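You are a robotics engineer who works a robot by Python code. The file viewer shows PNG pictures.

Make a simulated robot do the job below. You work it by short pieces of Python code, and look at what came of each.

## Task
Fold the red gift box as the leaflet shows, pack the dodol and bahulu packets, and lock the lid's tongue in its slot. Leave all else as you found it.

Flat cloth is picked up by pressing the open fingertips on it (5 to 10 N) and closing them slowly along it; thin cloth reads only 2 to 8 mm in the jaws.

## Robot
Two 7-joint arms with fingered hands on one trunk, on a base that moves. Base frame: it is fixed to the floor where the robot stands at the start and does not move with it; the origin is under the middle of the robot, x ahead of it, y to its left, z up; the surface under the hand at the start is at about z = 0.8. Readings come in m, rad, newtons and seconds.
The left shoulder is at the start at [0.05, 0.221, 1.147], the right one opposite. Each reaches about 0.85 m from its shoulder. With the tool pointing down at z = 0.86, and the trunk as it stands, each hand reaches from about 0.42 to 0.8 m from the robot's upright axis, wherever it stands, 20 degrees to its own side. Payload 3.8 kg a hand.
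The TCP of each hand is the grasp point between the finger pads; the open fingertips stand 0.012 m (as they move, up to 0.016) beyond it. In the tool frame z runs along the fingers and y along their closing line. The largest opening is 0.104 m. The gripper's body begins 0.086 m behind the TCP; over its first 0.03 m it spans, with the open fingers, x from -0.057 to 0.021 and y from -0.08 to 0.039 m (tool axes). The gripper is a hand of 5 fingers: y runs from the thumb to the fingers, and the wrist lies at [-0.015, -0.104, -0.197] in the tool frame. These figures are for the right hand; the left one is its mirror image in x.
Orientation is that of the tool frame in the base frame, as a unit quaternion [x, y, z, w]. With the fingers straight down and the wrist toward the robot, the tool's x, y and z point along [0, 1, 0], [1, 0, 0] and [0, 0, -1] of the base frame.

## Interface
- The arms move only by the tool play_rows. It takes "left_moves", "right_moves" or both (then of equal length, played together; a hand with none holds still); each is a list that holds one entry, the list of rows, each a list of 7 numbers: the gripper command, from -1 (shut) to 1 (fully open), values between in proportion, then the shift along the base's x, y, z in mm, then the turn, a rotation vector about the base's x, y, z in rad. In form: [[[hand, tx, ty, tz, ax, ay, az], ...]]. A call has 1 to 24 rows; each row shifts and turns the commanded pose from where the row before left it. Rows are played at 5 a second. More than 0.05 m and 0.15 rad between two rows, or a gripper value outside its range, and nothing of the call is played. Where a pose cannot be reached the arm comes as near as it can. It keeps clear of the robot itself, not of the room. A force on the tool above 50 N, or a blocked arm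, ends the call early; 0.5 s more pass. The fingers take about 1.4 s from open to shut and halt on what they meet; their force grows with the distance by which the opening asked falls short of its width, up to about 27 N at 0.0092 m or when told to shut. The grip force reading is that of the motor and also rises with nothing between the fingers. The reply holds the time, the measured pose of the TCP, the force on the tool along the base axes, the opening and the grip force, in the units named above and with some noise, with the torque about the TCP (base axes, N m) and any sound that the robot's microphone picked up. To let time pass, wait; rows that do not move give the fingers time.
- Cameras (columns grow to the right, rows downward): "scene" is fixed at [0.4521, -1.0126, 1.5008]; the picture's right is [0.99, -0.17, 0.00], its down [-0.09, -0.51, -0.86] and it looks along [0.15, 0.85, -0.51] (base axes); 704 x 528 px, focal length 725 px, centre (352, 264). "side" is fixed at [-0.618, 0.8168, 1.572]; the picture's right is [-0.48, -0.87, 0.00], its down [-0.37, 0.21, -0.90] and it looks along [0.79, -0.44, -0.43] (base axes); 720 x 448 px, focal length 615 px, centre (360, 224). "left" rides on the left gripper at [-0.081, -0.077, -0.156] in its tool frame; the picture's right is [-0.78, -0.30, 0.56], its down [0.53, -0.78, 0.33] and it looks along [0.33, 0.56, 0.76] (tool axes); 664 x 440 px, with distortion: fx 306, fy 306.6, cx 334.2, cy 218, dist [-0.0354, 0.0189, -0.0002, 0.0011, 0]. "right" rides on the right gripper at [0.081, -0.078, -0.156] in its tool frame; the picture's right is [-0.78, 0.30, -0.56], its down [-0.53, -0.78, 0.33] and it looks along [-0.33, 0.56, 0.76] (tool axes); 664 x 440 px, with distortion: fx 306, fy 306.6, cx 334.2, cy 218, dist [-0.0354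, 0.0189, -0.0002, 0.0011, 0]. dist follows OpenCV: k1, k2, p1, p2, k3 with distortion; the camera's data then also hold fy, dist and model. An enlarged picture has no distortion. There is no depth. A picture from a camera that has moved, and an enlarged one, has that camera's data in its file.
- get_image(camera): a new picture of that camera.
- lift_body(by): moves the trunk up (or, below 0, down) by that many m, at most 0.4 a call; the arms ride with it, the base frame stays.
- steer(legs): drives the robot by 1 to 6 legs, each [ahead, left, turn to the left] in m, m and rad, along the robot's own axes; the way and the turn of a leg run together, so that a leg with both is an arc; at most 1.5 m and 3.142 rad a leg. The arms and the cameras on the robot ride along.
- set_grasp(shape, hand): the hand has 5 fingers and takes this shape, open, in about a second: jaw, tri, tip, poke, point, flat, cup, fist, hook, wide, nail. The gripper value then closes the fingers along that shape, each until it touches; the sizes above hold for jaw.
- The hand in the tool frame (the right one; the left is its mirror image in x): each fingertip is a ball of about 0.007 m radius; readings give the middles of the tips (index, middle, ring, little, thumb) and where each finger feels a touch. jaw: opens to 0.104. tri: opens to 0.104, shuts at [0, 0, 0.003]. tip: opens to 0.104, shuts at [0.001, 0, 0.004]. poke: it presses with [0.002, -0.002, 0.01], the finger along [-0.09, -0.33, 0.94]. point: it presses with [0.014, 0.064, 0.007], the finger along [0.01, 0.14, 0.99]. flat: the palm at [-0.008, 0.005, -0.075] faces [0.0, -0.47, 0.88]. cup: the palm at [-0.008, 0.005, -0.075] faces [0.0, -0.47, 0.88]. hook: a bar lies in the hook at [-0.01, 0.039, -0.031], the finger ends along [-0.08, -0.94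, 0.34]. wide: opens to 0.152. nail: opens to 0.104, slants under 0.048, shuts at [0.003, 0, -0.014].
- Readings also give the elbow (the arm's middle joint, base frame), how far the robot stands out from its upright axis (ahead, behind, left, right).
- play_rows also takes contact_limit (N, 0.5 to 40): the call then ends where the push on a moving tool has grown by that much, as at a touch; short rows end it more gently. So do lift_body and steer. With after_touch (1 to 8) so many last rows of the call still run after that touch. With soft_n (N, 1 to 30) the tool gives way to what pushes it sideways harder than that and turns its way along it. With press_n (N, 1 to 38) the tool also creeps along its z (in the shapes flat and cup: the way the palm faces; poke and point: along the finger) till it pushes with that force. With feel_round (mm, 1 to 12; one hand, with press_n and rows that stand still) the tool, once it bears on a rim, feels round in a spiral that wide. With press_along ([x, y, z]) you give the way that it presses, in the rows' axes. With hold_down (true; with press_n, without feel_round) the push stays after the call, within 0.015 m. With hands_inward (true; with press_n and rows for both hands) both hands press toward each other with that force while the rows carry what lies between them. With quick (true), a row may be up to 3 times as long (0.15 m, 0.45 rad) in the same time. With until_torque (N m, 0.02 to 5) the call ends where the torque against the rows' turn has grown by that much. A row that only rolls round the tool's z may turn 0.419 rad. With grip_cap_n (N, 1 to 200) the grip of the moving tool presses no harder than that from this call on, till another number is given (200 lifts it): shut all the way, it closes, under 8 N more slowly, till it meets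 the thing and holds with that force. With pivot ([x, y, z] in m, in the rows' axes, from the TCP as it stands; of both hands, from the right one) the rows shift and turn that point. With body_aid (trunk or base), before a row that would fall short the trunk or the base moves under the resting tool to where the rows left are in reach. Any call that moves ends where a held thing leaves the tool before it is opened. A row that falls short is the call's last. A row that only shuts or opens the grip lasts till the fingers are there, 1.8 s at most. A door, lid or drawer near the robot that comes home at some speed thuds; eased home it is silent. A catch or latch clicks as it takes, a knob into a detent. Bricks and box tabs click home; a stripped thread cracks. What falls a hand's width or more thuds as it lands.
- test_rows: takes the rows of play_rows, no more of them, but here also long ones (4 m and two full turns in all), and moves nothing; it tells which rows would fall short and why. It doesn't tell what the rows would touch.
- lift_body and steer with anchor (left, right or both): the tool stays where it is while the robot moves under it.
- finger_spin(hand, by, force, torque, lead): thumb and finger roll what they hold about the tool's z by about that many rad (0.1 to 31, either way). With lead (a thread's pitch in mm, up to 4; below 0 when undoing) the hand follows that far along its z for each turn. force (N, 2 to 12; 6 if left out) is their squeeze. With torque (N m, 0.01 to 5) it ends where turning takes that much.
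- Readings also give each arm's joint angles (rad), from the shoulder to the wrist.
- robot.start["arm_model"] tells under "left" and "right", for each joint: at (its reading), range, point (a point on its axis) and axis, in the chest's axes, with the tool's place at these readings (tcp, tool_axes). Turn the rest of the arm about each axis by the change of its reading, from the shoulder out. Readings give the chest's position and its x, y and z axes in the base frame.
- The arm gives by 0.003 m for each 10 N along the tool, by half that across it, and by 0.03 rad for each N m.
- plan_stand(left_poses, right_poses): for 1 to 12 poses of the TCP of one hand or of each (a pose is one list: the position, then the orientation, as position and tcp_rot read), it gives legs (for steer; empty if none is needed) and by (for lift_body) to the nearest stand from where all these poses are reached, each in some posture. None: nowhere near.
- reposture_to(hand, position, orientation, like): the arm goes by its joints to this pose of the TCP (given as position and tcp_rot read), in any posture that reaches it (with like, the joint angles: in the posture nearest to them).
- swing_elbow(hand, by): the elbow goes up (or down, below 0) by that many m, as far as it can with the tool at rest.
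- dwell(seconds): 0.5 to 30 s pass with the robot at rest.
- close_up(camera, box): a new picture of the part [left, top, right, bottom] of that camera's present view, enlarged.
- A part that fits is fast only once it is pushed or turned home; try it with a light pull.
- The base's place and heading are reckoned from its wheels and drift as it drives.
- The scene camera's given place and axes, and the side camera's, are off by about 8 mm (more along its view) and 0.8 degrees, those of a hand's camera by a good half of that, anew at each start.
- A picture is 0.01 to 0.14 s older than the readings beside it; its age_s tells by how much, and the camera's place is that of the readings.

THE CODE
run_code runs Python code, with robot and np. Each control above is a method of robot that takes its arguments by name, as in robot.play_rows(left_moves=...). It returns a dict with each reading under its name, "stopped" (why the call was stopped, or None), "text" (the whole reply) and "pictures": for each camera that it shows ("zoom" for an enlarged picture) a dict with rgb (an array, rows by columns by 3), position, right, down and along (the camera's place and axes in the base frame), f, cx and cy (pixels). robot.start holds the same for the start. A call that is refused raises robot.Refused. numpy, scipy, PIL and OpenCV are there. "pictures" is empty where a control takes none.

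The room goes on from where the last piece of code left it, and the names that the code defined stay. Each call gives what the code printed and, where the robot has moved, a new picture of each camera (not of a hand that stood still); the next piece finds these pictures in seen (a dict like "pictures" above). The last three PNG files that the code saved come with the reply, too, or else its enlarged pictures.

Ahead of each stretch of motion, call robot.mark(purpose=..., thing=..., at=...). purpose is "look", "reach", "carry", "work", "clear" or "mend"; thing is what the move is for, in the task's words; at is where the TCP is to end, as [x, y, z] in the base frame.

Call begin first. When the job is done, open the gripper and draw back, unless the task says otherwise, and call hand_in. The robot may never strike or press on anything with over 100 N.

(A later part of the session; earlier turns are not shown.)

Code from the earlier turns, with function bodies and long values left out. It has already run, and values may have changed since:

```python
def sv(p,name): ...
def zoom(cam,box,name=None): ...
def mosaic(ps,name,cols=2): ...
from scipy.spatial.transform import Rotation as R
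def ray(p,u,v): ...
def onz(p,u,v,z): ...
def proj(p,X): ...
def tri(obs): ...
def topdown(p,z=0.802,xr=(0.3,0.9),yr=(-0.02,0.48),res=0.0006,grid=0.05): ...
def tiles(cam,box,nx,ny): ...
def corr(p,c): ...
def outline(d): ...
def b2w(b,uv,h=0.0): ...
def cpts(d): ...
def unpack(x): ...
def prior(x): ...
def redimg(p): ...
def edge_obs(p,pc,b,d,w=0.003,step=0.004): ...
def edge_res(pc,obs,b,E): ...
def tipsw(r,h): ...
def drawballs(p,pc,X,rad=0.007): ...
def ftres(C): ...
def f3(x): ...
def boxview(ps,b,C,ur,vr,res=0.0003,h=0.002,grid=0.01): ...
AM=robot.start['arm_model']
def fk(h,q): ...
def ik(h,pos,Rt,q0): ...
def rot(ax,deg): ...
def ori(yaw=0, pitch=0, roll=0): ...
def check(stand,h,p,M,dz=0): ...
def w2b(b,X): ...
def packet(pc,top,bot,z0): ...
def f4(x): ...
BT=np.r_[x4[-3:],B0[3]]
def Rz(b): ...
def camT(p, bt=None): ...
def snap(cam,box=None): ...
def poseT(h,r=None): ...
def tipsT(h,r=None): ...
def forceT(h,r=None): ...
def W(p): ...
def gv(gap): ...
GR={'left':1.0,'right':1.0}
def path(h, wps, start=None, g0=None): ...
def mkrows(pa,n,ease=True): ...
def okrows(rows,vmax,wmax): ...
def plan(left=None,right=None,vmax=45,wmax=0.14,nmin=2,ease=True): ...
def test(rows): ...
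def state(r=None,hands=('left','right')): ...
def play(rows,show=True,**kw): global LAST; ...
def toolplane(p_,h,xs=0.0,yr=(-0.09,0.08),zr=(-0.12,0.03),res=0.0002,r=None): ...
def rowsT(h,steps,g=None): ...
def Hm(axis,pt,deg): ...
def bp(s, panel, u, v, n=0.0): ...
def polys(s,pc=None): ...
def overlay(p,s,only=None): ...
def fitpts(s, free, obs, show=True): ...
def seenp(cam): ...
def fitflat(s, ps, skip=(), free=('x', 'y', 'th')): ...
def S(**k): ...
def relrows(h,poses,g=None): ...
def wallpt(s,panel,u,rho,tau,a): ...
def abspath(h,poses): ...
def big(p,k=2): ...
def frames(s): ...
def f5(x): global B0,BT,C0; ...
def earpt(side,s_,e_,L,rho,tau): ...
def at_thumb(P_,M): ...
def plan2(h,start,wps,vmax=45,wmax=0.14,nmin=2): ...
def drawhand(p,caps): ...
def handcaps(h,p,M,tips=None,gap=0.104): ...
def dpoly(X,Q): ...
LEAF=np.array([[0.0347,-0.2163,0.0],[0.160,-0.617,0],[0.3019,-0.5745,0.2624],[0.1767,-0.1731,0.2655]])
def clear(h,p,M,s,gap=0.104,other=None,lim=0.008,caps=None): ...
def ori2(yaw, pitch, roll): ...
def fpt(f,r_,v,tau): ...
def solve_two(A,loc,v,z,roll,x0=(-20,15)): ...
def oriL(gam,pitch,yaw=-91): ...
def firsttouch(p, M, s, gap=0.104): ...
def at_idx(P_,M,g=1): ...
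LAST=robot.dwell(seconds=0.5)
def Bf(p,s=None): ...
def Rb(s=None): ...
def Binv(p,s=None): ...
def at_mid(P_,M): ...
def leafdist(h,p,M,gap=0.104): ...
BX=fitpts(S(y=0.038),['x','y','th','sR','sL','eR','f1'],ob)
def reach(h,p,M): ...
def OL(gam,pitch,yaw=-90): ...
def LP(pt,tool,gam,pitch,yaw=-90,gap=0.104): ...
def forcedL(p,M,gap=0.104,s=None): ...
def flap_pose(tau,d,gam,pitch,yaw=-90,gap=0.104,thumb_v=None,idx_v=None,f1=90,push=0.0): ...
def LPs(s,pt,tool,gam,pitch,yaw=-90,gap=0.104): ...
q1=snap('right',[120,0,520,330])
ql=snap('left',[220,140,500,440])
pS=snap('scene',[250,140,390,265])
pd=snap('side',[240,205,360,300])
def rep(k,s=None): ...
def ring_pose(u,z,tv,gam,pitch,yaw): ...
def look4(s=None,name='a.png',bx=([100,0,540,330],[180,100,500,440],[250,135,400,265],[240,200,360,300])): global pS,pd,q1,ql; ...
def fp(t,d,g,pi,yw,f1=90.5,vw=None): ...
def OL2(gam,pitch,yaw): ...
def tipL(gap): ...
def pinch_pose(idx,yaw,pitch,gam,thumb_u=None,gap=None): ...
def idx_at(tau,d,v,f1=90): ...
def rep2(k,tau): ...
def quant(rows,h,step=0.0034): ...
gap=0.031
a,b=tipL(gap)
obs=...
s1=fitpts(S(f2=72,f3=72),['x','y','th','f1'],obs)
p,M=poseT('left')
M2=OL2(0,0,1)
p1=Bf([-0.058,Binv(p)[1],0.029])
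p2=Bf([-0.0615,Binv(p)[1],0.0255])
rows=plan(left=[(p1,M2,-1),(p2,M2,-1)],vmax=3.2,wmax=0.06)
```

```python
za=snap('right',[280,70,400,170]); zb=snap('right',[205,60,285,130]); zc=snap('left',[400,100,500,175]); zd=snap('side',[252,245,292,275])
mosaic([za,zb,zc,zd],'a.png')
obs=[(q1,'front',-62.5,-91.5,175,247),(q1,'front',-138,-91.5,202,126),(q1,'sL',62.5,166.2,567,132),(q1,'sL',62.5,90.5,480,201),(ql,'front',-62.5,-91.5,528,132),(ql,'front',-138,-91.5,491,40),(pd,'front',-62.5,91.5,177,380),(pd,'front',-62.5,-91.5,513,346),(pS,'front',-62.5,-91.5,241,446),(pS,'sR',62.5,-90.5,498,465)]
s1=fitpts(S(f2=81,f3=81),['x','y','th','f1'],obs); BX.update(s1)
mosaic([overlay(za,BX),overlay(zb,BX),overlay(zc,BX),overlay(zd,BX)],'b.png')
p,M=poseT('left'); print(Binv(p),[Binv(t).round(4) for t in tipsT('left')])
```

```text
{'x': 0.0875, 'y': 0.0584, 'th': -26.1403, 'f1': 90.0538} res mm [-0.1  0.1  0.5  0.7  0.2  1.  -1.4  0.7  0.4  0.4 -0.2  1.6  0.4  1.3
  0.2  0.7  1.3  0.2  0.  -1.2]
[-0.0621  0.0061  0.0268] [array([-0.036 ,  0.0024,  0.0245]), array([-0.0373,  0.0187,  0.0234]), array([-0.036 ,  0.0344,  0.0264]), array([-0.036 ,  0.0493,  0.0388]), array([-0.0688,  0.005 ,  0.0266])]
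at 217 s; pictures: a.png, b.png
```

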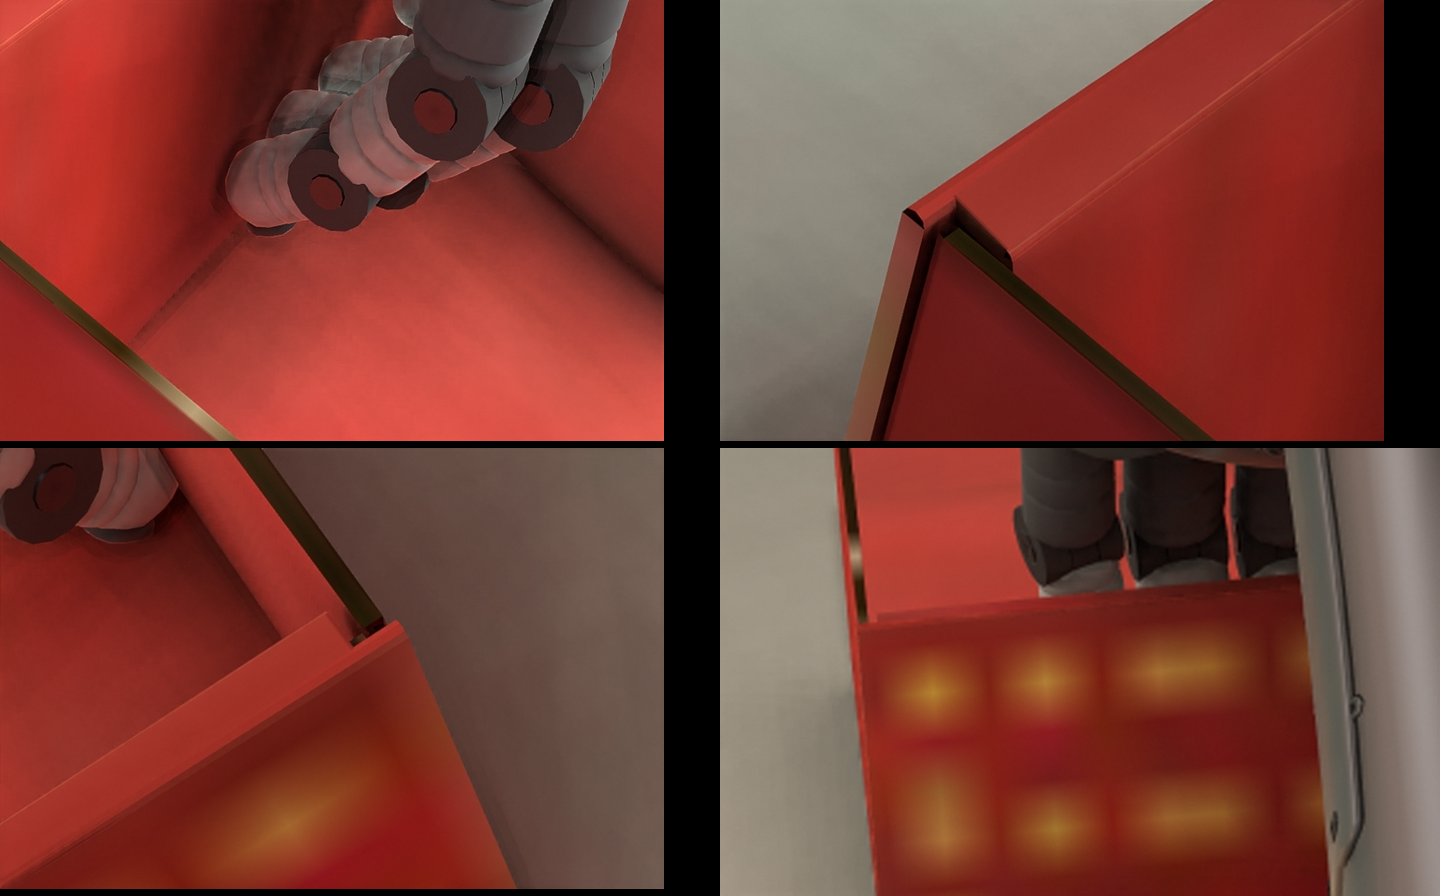

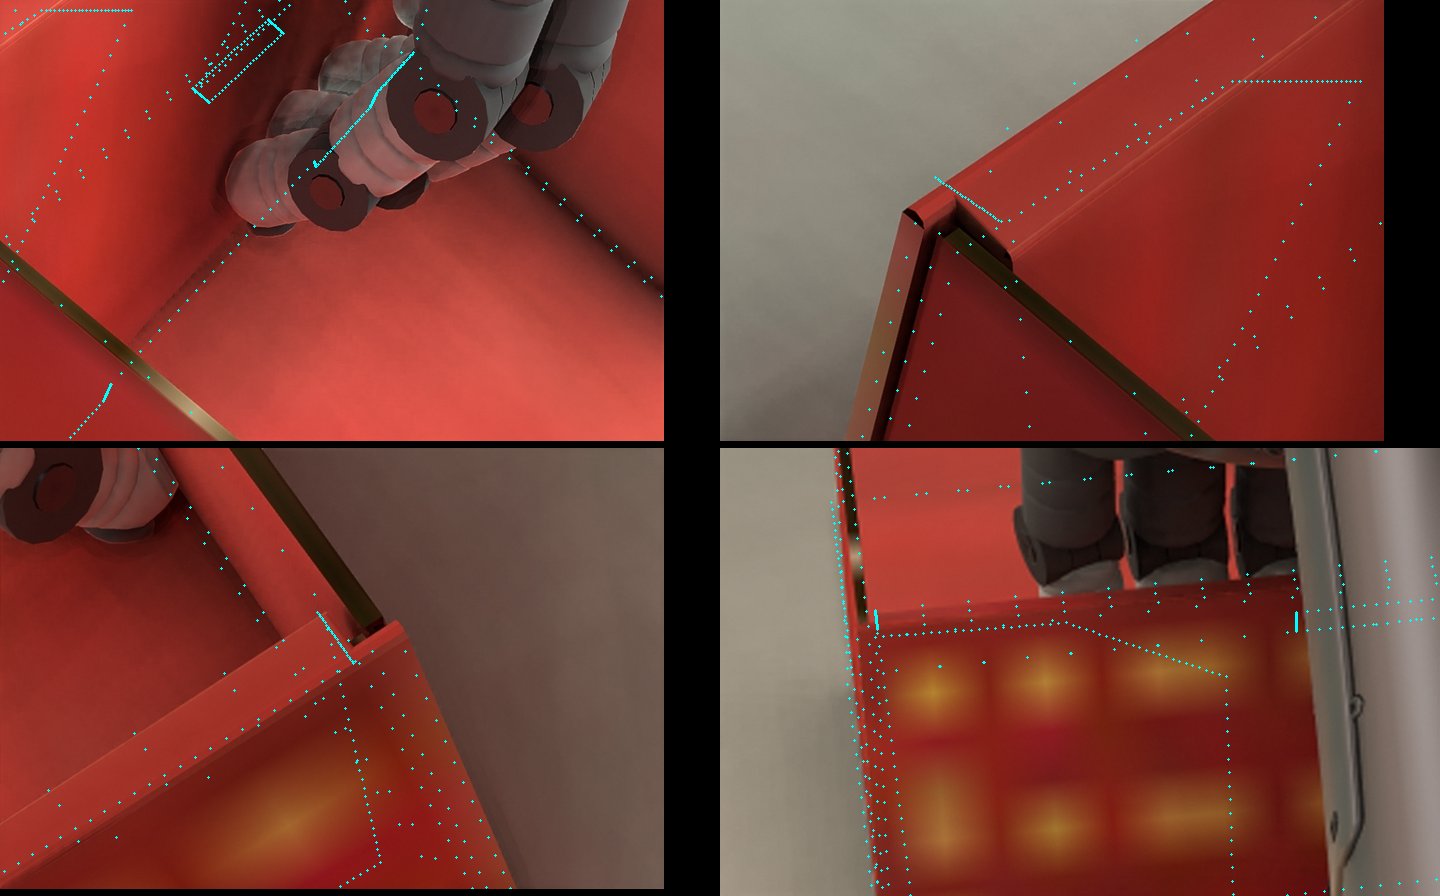

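```python
p,M=poseT('left'); Q=Rb()@rot('y',-3)@Rb().T
poses=[(p,M),(p+Rb()@[-0.002,0,0.0015],R.from_rotvec(R.from_matrix(Q).as_rotvec()*0.5).as_matrix()@M),(p+Rb()@[-0.004,0,0.0025],Q@M)]; poses+=[poses[-1]]*4
robot.mark(purpose='work',thing='tabs of the inner flap',at=W(poses[-1][0]))
play(relrows('left',poses,g=-1),grip_cap_n=20)
print([Binv(t).round(4) for t in tipsT('left')])
look4()
```

```text
t 218.7 stopped None
  left tcp [0.0297 0.0942 0.0265] y [ 0.91 -0.4   0.05] z [ 0.05 -0.02 -1.  ] F [-2.7  3.3  1.8] gap 0.0207 grip 20.1 q [0.618, 0.269, -0.433, 1.686, 0.407, -1.304, 0.077]
     index [0.0462 0.0803 0.0258] thumb [0.0276 0.0945 0.0257]
  right tcp [ 0.0794 -0.0396  0.0118] y [ 0.29  0.96 -0.01] z [-0.1   0.02 -0.99] F [ 1.7 -2.8  6.4] gap 0.0045 grip 9.2 q [1.243, 0.147, -0.834, 0.663, 1.368, -1.265, -0.998]
     index [ 0.0759 -0.0319  0.01  ] thumb [ 0.0766 -0.0447  0.0102]
   ['left_mean force: [-2.55, 2.03, 1.3]', 'left_touch: [[-0.0055, 0.0156, 0.0029], [0.0111, 0.0155, 0.0027], [0.028, 0.0169, 0.0004], -, [-0.0012, 0.0022, 0.0009]]', 'right_mean force: [1.97, -2.09, 5.99]', 'right_still pressing with: 6', 'right_touch: [[0.0049, 0.0044, 0.0054], [-0.0111, 0.0004, 0.003], [-0.0307, 0.0018, 0.0083], -, [0.0002, -0.0013, 0.0017]]', "left joints allow a turn about the tool's z of: [1.92, -2.618]"]
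[array([-0.0468,  0.0015,  0.0258]), array([-0.048 ,  0.0186,  0.025 ]), array([-0.0456,  0.0342,  0.0284]), array([-0.0463,  0.0498,  0.0402]), array([-0.0697,  0.006 ,  0.0257])]
at 219 s; pictures: scene, left, side, a.png
```

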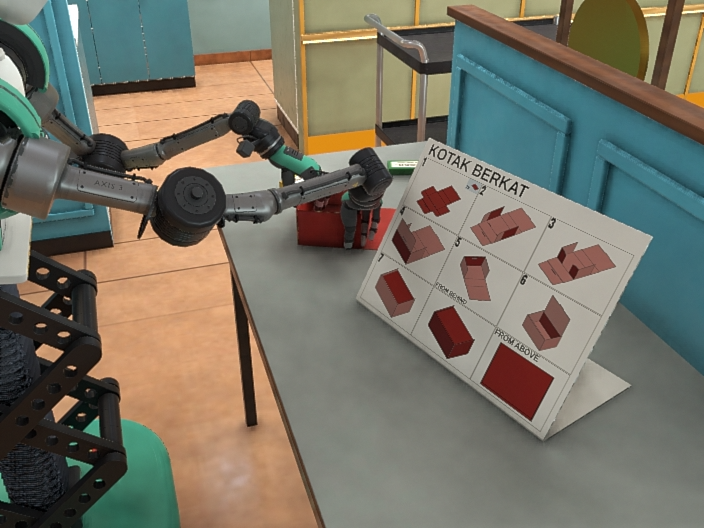

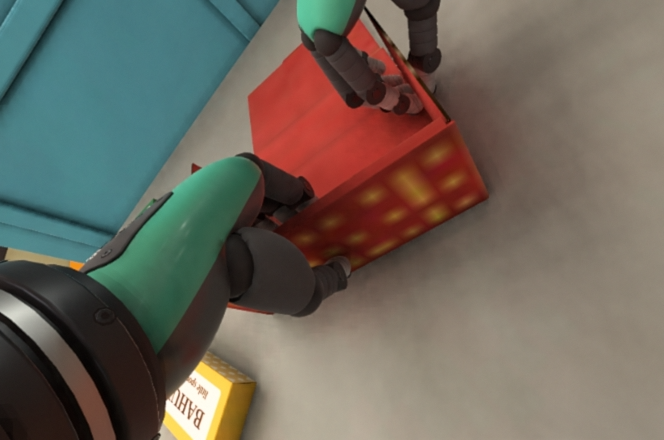

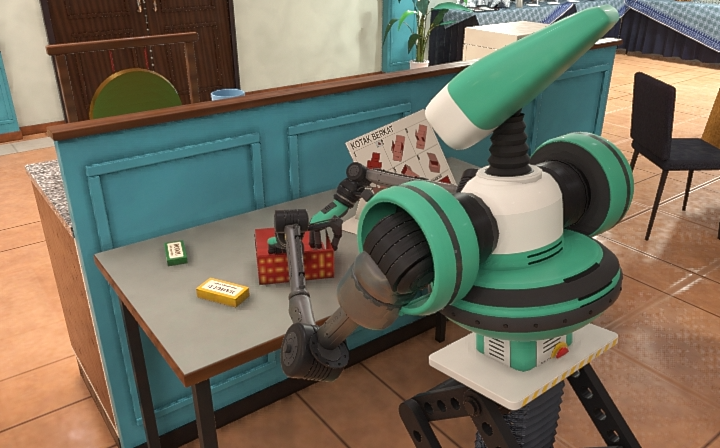

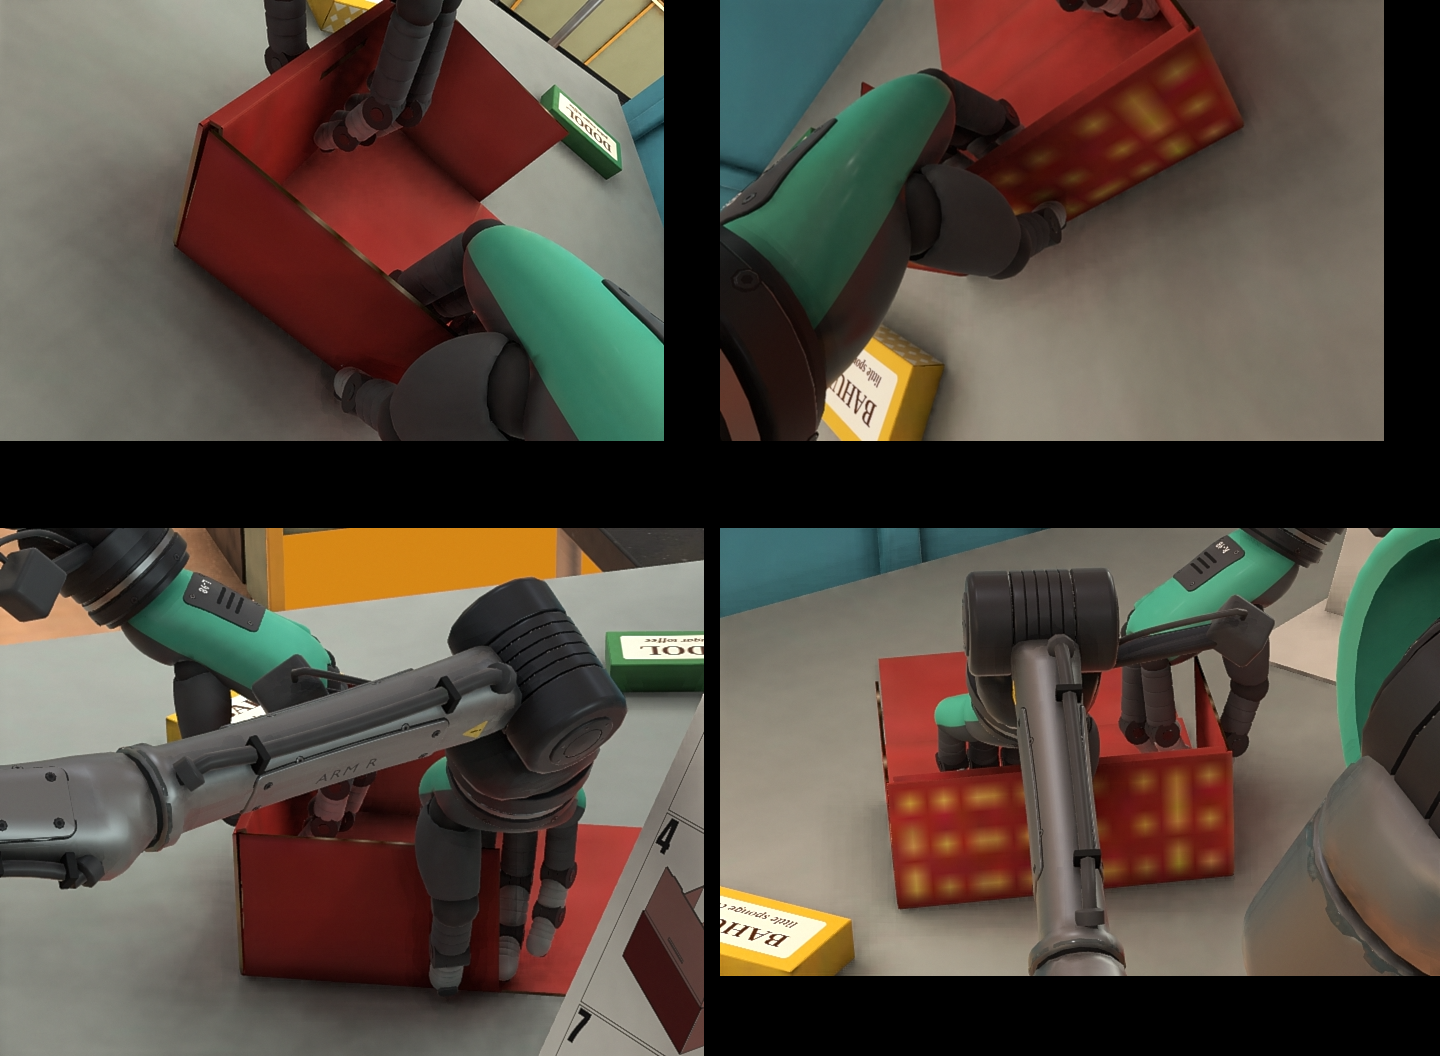

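```python
p,M=poseT('left')
poses=[(p,M),(p+Rb()@[-0.001,0,0],M),(p+Rb()@[-0.002,0,0],M)]; poses+=[poses[-1]]*3
play(relrows('left',poses,g=-1),grip_cap_n=30)
print([Binv(t).round(4) for t in tipsT('left')])
za=snap('right',[270,60,390,160]); zb=snap('right',[205,60,285,130]); zc=snap('left',[400,90,500,165]); zd=snap('side',[252,240,292,290])
mosaic([za,zb,zc,zd],'a.png')
```

```text
t 220.1 stopped None
  left tcp [0.0282 0.0941 0.0268] y [ 0.91 -0.4   0.05] z [ 0.05 -0.02 -1.  ] F [-0.7  0.4  1.8] gap 0.0117 grip 26.9 q [0.611, 0.272, -0.431, 1.696, 0.412, -1.306, 0.075]
     index [0.041  0.0818 0.0253] thumb [0.0301 0.0929 0.0262]
  right tcp [ 0.0795 -0.0397  0.0118] y [ 0.29  0.96 -0.01] z [-0.1   0.02 -0.99] F [ 1.3 -2.1  7.1] gap 0.0045 grip 8.9 q [1.241, 0.147, -0.834, 0.665, 1.37, -1.265, -0.998]
     index [ 0.0759 -0.032   0.01  ] thumb [ 0.0767 -0.0448  0.0102]
   ['left_mean force: [-1.32, 1.44, 1.16]', 'left_touch: [[-0.0056, 0.013, 0.0022], [0.0116, 0.0135, 0.0028], [0.0272, 0.0154, -0.0005], [0.0432, 0.0177, -0.0117], [0.0001, 0.0072, 0.0009]]', 'right_mean force: [1.65, -1.91, 6.2]', 'right_still pressing with: 6', 'right_touch: [[0.0064, 0.0033, 0.0051], [-0.0096, -0.0009, 0.0014], [-0.0311, 0.0016, 0.0082], -, [0.0003, -0.0013, 0.0023]]', "left joints allow a turn about the tool's z of: [1.92, -2.269]", 'heard: click, click']
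[array([-0.0521,  0.0005,  0.0253]), array([-0.0503,  0.0177,  0.0255]), array([-0.0489,  0.0338,  0.0294]), array([-0.0485,  0.0494,  0.04  ]), array([-0.0668,  0.0057,  0.0262])]
at 220 s; pictures: scene, left, side, a.png
```

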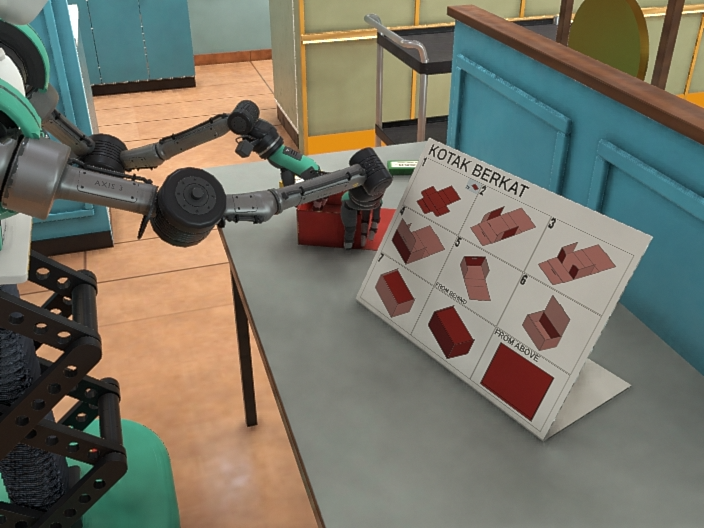

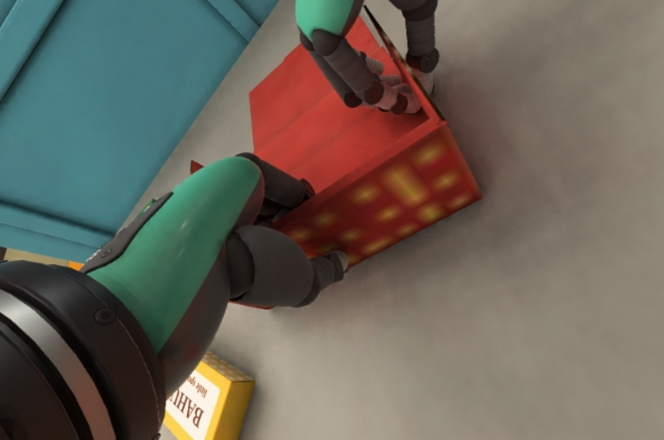

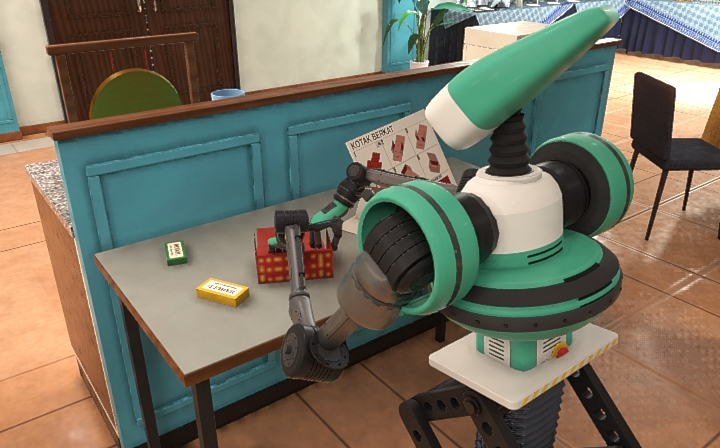

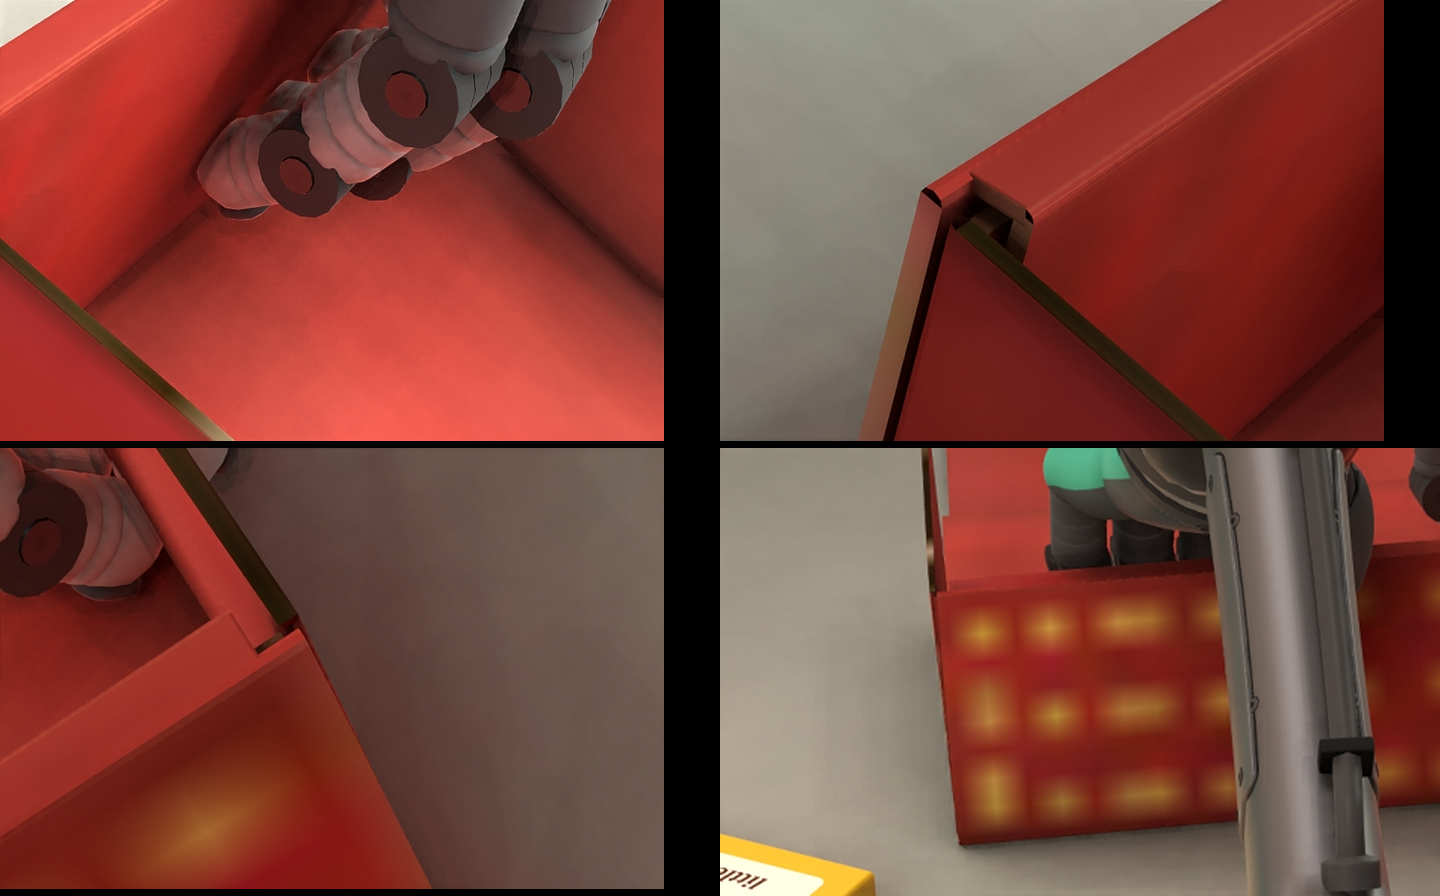

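```python
print(LAST['text'])
print(LEAF)
look4()
a=snap('scene'); b=snap('side'); mosaic([a,b],'b.png')
```

```text
time: 220.1
left_position: [0.5907, 0.3156, 0.8277]
left_tcp_rot: [0.794, 0.607, 0.016, 0.021]
left_contact_force: [-0.8, 0.3, 1.8]
left_mean force: [-1.32, 1.44, 1.16]
left_wrist_torque: [-0.07, 0.0, -0.14]
left_finger_gap: 0.0117
left_grasp_force: 26.9
left_shape: jaw
left_fingertips: [[-0.0061, 0.0166, 0.0024], [0.011, 0.0191, 0.0023], [0.0271, 0.0213, -0.0015], [0.0426, 0.0229, -0.012], [-0.0003, 0.0022, 0.0007]]
left_touch: [[-0.0056, 0.013, 0.0022], [0.0116, 0.0135, 0.0028], [0.0272, 0.0154, -0.0005], [0.0432, 0.0177, -0.0117], [0.0001, 0.0072, 0.0009]]
left_joint angles: [0.611, 0.272, -0.431, 1.696, 0.412, -1.306, 0.075]
left_elbow: [0.1905, 0.4525, 0.9046]
right_position: [0.6614, 0.191, 0.8127]
right_tcp_rot: [0.07, 0.996, 0.001, -0.05]
right_contact_force: [1.6, -1.9, 7.1]
right_mean force: [1.65, -1.91, 6.2]
right_still pressing with: 6
right_wrist_torque: [0.02, -0.1, -0.01]
right_finger_gap: 0.0045
right_grasp_force: 8.9
right_shape: jaw
right_fingertips: [[0.0054, 0.0063, 0.0023], [-0.0114, 0.0047, 0.0021], [-0.0265, 0.0035, -0.0001], [-0.0431, 0.0064, -0.0116], [0.001, -0.0057, 0.0017]]
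right_touch: [[0.0064, 0.0033, 0.0051], [-0.0096, -0.0009, 0.0014], [-0.0311, 0.0016, 0.0082], -, [0.0003, -0.0013, 0.0023]]
right_joint angles: [1.241, 0.147, -0.834, 0.665, 1.37, -1.265, -0.998]
right_elbow: [0.3827, -0.0543, 1.0346]
left joints allow a turn about the tool's z of: [1.92, -2.269]
trunk travel left (down, up): [-0.226, 0.231]
robot x, y, heading: [0.0329, 0.1402, 0.149]
stands out: [0.706, 0.353, 0.357, 0.332]
chest position: [0.041, 0.1391, 1.1535]
chest axes: [[0.9792, 0.1475, -0.1395], [-0.149, 0.9888, 0.0001], [0.138, 0.0207, 0.9902]]
heard: click, click
[[ 0.0347 -0.2163  0.    ]
 [ 0.16   -0.617   0.    ]
 [ 0.3019 -0.5745  0.2624]
 [ 0.1767 -0.1731  0.2655]]
at 220 s; pictures: a.png, b.png
```

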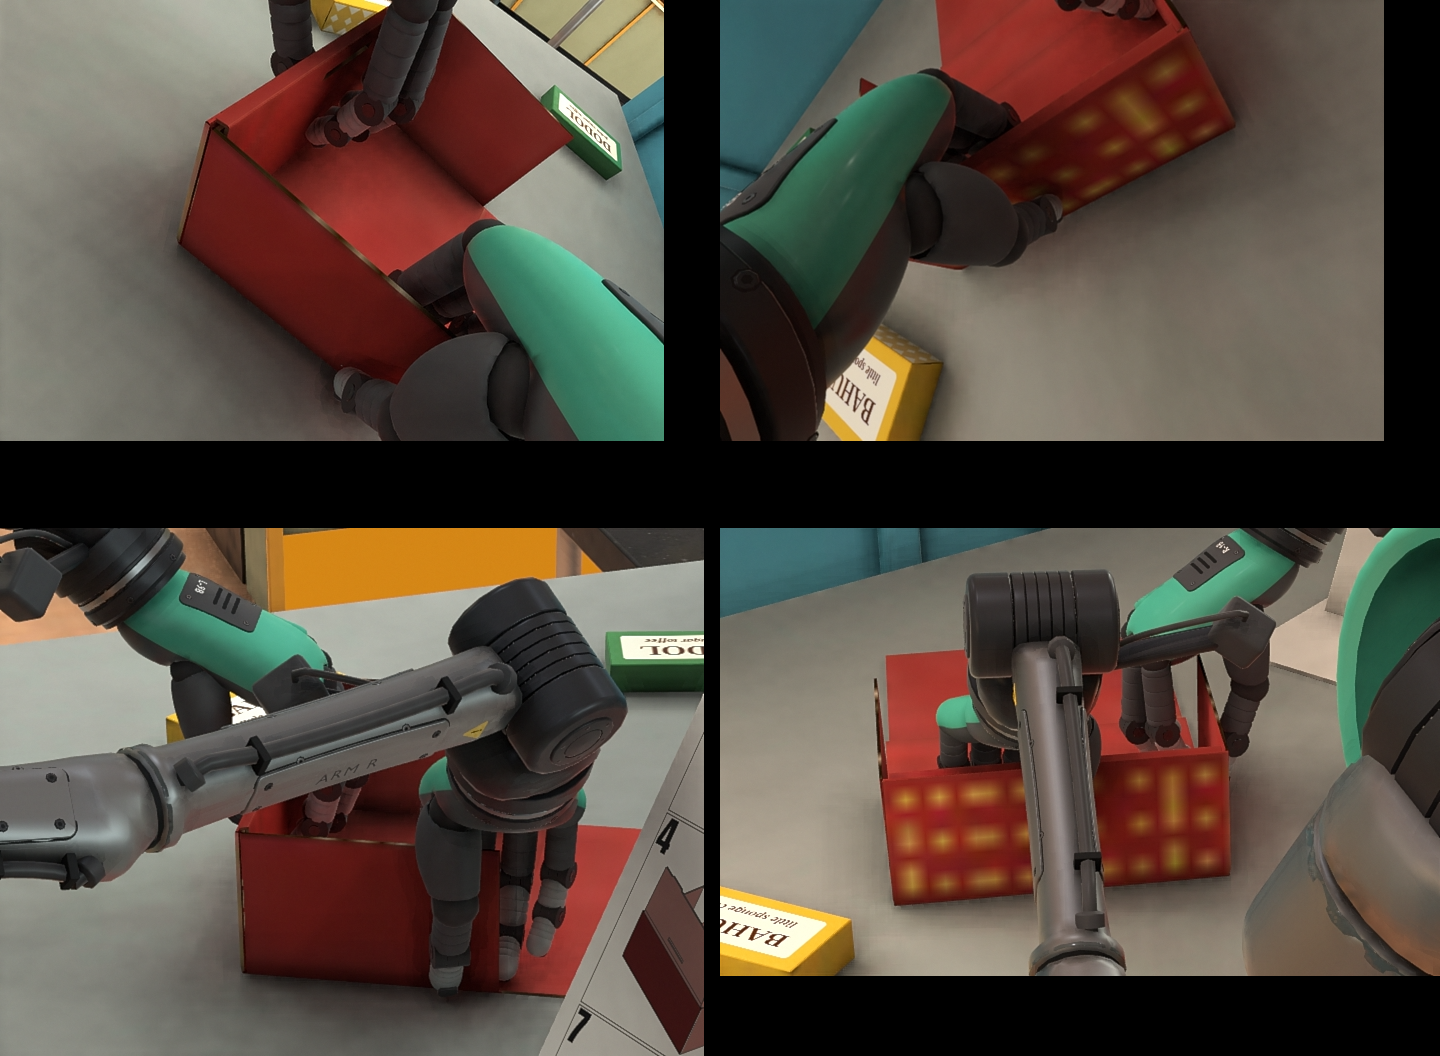

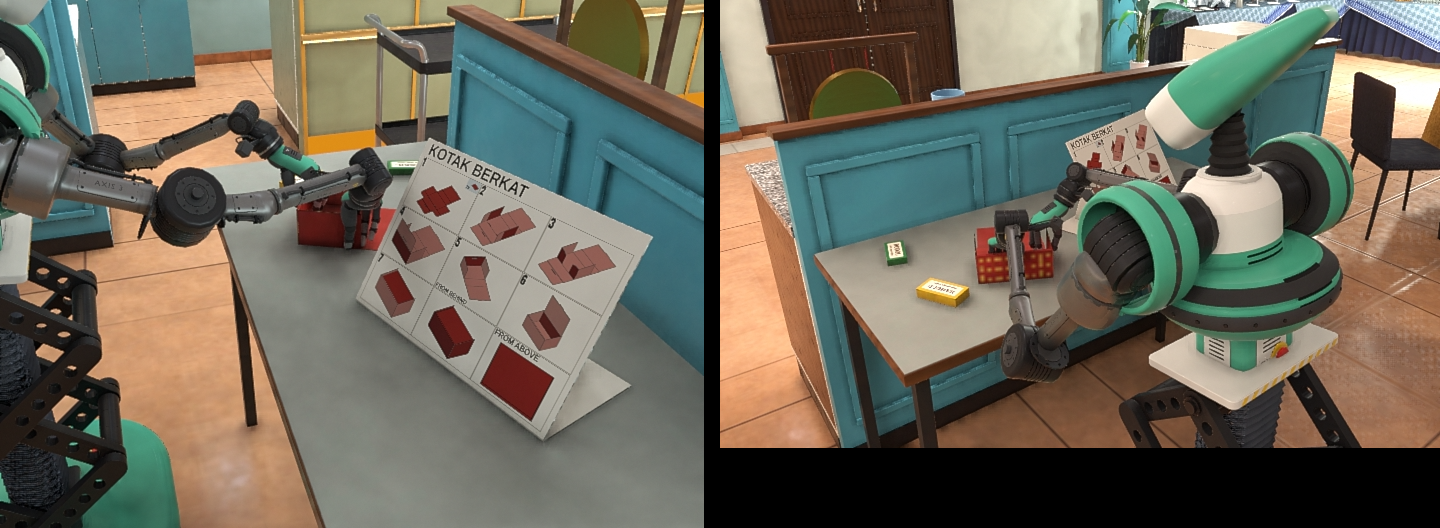

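```python
pc=camT(a); pb=camT(b)
for px in[(27,278),(27,225),(95,285),(100,345),(125,410),(125,470),(178,490),(42,125)]:
    o,d=ray(pc,*px); print(px,[ (o+d*(v-o[1])/d[1]).round(3).tolist() for v in(-0.15,0,0.15)])
print('table legs',[ (lambda o,d:(o+d*(-0.801-o[2])/d[2]).round(3))(*ray(pc,250,426))])
def QP(p,M): return [*W(p),*map(float,R.from_matrix(Rz(BT)@M).as_quat())]
def stand(l=None,r=None):
    kw={}
    if l: kw['left_poses']=[QP(*x) for x in l]
    if r: kw['right_poses']=[QP(*x) for x in r]
    return robot.plan_stand(**kw)['text']
for gam in(0,15,25):
  for yaw in(-108,-95):
    print('dodol',gam,yaw,stand(l=[([0.341,0.264,0.012],oriL(gam,0,yaw))]))
print('dodol wide',stand(l=[([0.341,0.264,0.012],ori(-18,0))]))
print('lid end R',stand(r=[([0.29,0.02,0.012],ori(15,0))]))
print('lid end L',stand(l=[([0.29,0.08,0.012],ori(0,0))]))
```

```text
(27, 278) [[-0.478, -0.15, 0.11], [-0.501, 0.0, 0.026], [-0.525, 0.15, -0.058]]
(27, 225) [[-0.459, -0.15, 0.199], [-0.479, 0.0, 0.127], [-0.5, 0.15, 0.056]]
(95, 285) [[-0.383, -0.15, 0.078], [-0.393, 0.0, -0.011], [-0.403, 0.15, -0.099]]
(100, 345) [[-0.395, -0.15, -0.039], [-0.407, 0.0, -0.144], [-0.419, 0.15, -0.249]]
(125, 410) [[-0.378, -0.15, -0.188], [-0.387, 0.0, -0.315], [-0.397, 0.15, -0.441]]
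(125, 470) [[-0.4, -0.15, -0.331], [-0.412, 0.0, -0.478], [-0.425, 0.15, -0.625]]
(178, 490) [[-0.312, -0.15, -0.417], [-0.312, 0.0, -0.576], [-0.312, 0.15, -0.735]]
(42, 125) [[-0.407, -0.15, 0.348], [-0.421, 0.0, 0.297], [-0.434, 0.15, 0.247]]
table legs [array([-0.081,  0.388, -0.801])]
dodol 0 -108 legs: [[0.3, 0.075, 0.0], [0.0, 0.0, -0.262]]
by: -0.1
dodol 0 -95 legs: [[0.3, 0.075, 0.0], [0.0, 0.0, -0.262]]
by: -0.1
dodol 15 -108 legs: [[0.3, 0.075, 0.0]]
by: -0.1
dodol 15 -95 legs: [[0.3, 0.0, 0.0]]
by: -0.1
dodol 25 -108 legs: [[0.3, 0.0, 0.0]]
by: -0.1
dodol 25 -95 legs: [[0.3, 0.0, 0.0]]
by: -0.1
dodol wide legs: [[0.225, 0.0, 0.0]]
by: -0.1
lid end R legs: [[0.15, 0.075, 0.0]]
by: -0.2
lid end L legs: [[0.225, -0.075, 0.0]]
by: 0.0
at 220 s; pictures: scene, side
```

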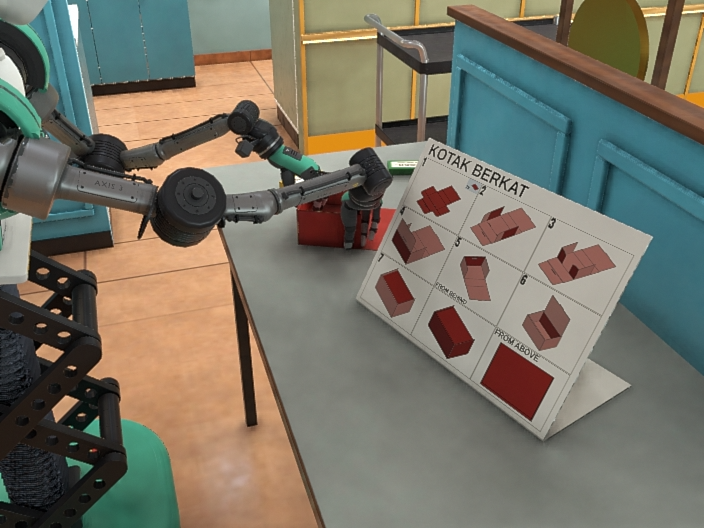

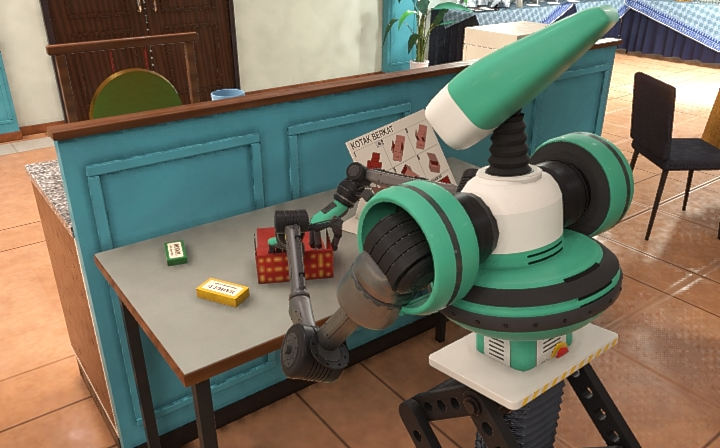

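```python
RB=np.array([-0.55,0.0,0.0])
def reach_at(st,h,p,M):
    Q=rot('z',-st[2]); p2=RB+Q@(np.array(p,float)-[st[0],st[1],0]); t=reach(h,p2,Q@M)
    if t.startswith('every'): return 'ok'
    import re; m=re.search(r'row 1: ([^;]*); short by ([\d.]+) m and ([\d.]+) rad',t); return (m.group(1)[:22],m.group(2),m.group(3)) if m else t[:120]
for h in('left','right'):
    pts=np.array(AM[h]['point']); print(h,np.linalg.norm(pts[3]-pts[1]).round(3),np.linalg.norm(pts[5]-pts[3]).round(3))
for st in[(-0.345,0.04,0),(-0.35,0.04,-10),(-0.355,0.06,-20)]:
    print(st)
    for gam,yaw in((20,-100),(20,-108),(10,-108),(0,-108)): print('  dodol',gam,yaw,reach_at(st,'left',[0.341,0.264,0.013],oriL(gam,0,yaw)))
    print('  dodol wide',reach_at(st,'left',[0.341,0.264,0.013],ori(-18)),'bahulu',reach_at(st,'left',[0.08,0.258,0.015],ori(-62)),'front pinch',reach_at(st,'left',[0.03,0.06,0.027],ori(0)),'place',reach_at(st,'left',[0.09,0.02,0.015],ori(-90)),'R hook',reach_at(st,'right',[0.315,0.01,0.012],ori(20)),reach_at(st,'right',[0.26,0.01,0.012],ori(20)))
```

```text
left 0.294 0.329
right 0.293 0.329
(-0.345, 0.04, 0)
  dodol 20 -100 ('the arm is stretched', '0.006', '0.035')
  dodol 20 -108 ('the arm is stretched', '0.018', '0.157')
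  dodol 10 -108 ('the arm is stretched', '0.036', '0.297')
  dodol 0 -108 ('the arm is stretched', '0.051', '0.454')
  dodol wide ok bahulu ok front pinch ok place ok R hook ok ok
(-0.35, 0.04, -10)
  dodol 20 -100 ok
  dodol 20 -108 ok
  dodol 10 -108 ('the arm is stretched', '0.023', '0.122')
  dodol 0 -108 ('the arm is stretched', '0.051', '0.262')
  dodol wide ok bahulu ok front pinch ok place ok R hook ok ok
(-0.355, 0.06, -20)
  dodol 20 -100 ok
  dodol 20 -108 ok
  dodol 10 -108 ok
  dodol 0 -108 ('the arm is stretched', '0.028', '0.087')
  dodol wide ok bahulu ok front pinch ok place ok R hook ('joint 2 at its end (1 ', '0.029', '0.07') ('the arm would meet the', '0.022', '0.07')
at 220 s; pictures: scene, side
```

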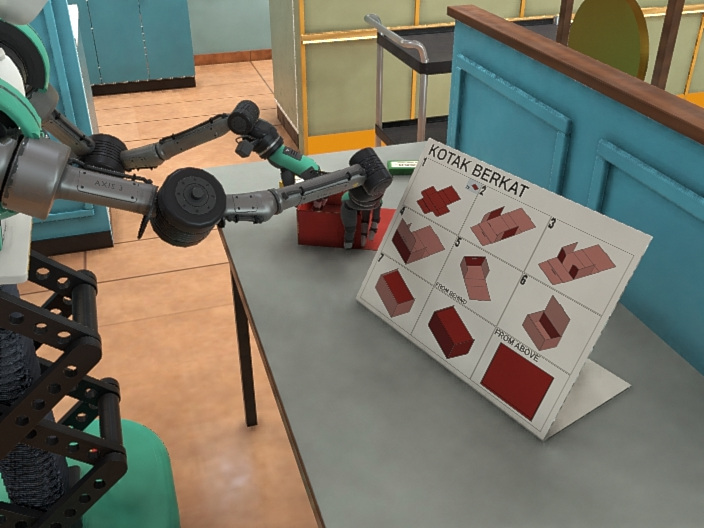

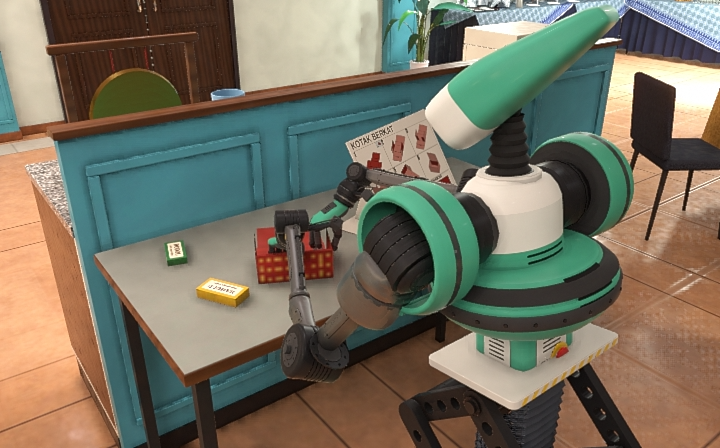

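```python
obs=[(q1,'front',-62.5,-91.5,178,242),(q1,'front',-138,-91.5,206,121),(q1,'sL',62.5,166.2,573,136),(q1,'sL',62.5,90.5,484,205),(ql,'front',-62.5,-91.5,515,125),(ql,'front',-138,-91.5,470,29),(pd,'front',-62.5,91.5,174,377),(pd,'front',-62.5,-91.5,510,345),(pS,'front',-62.5,-91.5,243,444),(pS,'sR',62.5,-90.5,498,467),(pd,'lid',250,87.6,166,128)]
s1=fitpts(S(f2=90,f3=90,f1=90,eL=90,eR=90,sL=89,sR=89),['x','y','th','f1'],obs); BX.update(s1)
p,M=poseT('right'); print(Binv(poseT('left')[0]))
g=gv(0.026); up=-M[:,2]
H=[(p+[0,0,0.001],M,g),(p+[-0.002,0.002,0.045],M,g),(p+[-0.002,0.006,0.088],ori(66,0),g),([0.125,0.0,0.13],ori(35,0),g)]
LC=handcaps('left',*poseT('left'),gap=0.01)
for k in H: print(clear('right',np.array(k[0]),k[1],BX,gap=0.026,other=LC,lim=0.008),leafdist('right',np.array(k[0]),k[1],0.026))
rows=plan(right=H[1:],vmax=35,wmax=0.13)
for r in rows['right']: r[0]=g
rows['right']=[[g,0,0,1.0,0,0,0]]*2+rows['right']; test(rows)
```

```text
{'x': 0.0896, 'y': 0.0574, 'th': -27.6578, 'f1': 89.6104} res mm [-0.5  1.1 -0.2  0.9  0.1  1.2 -1.4  1.8  0.1  0.6 -1.   1.4  0.1  0.7
  0.2  1.5  0.6  0.3 -0.2 -1.4 -0.8  0.3]
[-0.0715  0.004   0.0268]
{'middle0/floor': -1, 'ring0/floor': 1, 'middle0/table': 1, 'index0/floor': 2, 'ring0/back': 3, 'ring0/table': 3, 'thumb0/table': 3, 'index0/table': 4, 'thumb3/sR': 7, 'thumb2/sR': 7} ('wrist', 27)
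{} ('wrist', 45)
{} ('wrist', 88)
{} ('palm', 116)
11 rows: every row is in reach
right fingertips at the last pose, as now bent (base frame): [[0.701, 0.246, 0.926], [0.711, 0.232, 0.927], [0.722, 0.22, 0.929], [0.734, 0.21, 0.941], [0.695, 0.233, 0.927]]
at 220 s; pictures: scene, side
```

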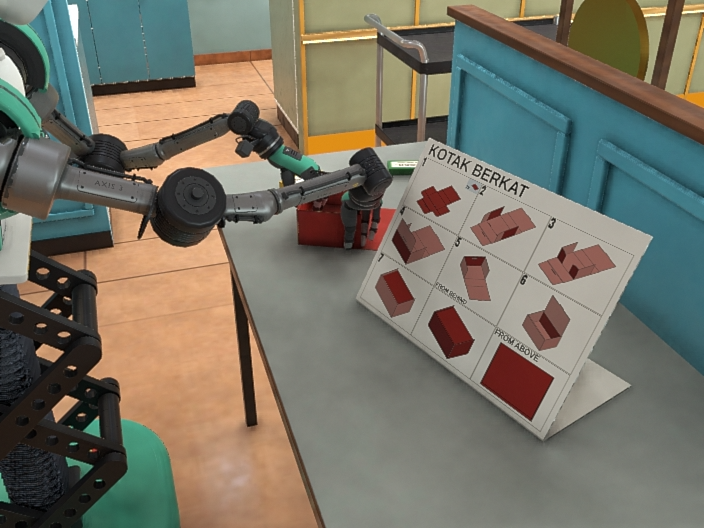

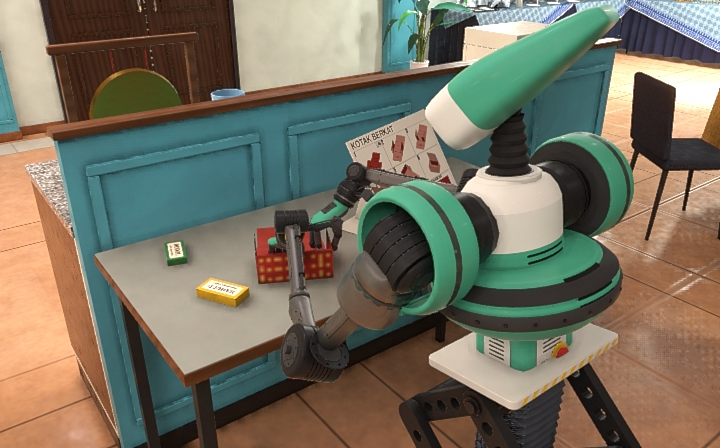

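```python
robot.mark(purpose='clear',thing='right side wall of the gift box',at=W(H[-1][0]))
play(rows)
robot.mark(purpose='reach',thing='lid of the gift box',at=W(H[-1][0]))
LAST=robot.set_grasp(shape='hook',hand='right'); GR['right']=1.0; state(); print(LAST['right_fingertips'])
a=snap('right'); b=snap('scene',[290,110,430,240]); c=snap('side',[270,160,390,270]); d=snap('left')
mosaic([a,b,c,d],'a.png')
```

```text
t 222.6 stopped None
  left tcp [0.0287 0.0944 0.0271] y [ 0.91 -0.4   0.05] z [ 0.05 -0.02 -1.  ] F [0.3 0.9 3.1] gap 0.0103 grip 27.5 q [0.611, 0.272, -0.431, 1.698, 0.408, -1.306, 0.077]
     index [0.0431 0.0817 0.025 ] thumb [0.0311 0.0922 0.0256]
  right tcp [ 0.1252 -0.0004  0.1288] y [ 0.82  0.57 -0.01] z [-0.01 -0.   -1.  ] F [-0.8 -0.3  0.8] gap 0.0257 grip 0.0 q [1.337, 0.159, -0.895, 1.011, 0.901, -1.197, 0.028]
     index [0.1378 0.0156 0.1244] thumb [ 0.108  -0.0121  0.1259]
   ['left_touch: [[-0.0062, 0.014, 0.0018], [0.0109, 0.0121, 0.0029], [0.0276, 0.0128, -0.0007], [0.0419, 0.0128, -0.013], [-0.0007, 0.0081, 0.0009]]', "right joints allow a turn about the tool's z of: [1.396, -0.524]"]
t 224.2 stopped None
  left tcp [0.0289 0.0942 0.0268] y [ 0.91 -0.4   0.05] z [ 0.05 -0.02 -1.  ] F [ 0.3 -0.1  3.4] gap 0.0108 grip 26.9 q [0.611, 0.272, -0.431, 1.696, 0.408, -1.306, 0.077]
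     index [0.0433 0.0815 0.0247] thumb [0.0313 0.092  0.0253]
  right tcp [ 0.1251 -0.0003  0.129 ] y [ 0.82  0.57 -0.01] z [-0.01 -0.   -1.  ] F [ 0.2 -0.3 -0.1] gap 0.0398 grip 0.1 q [1.335, 0.161, -0.895, 1.016, 0.899, -1.197, 0.026]
     index [0.1492 0.0266 0.1448] thumb [0.1372 0.0694 0.1718]
   ['left_touch: [[-0.0064, 0.0136, 0.0014], [0.0106, 0.0123, 0.0034], [0.0278, 0.013, -0.0008], [0.0409, 0.0129, -0.0119], [-0.0005, 0.0068, 0.0007]]']
[[0.0083, 0.0351, -0.016], [-0.0096, 0.0402, -0.0069], [-0.0291, 0.0326, -0.0148], [-0.0475, 0.0229, -0.0288], [0.0504, 0.0496, -0.043]]
at 224 s; pictures: scene, right, side, a.png
```

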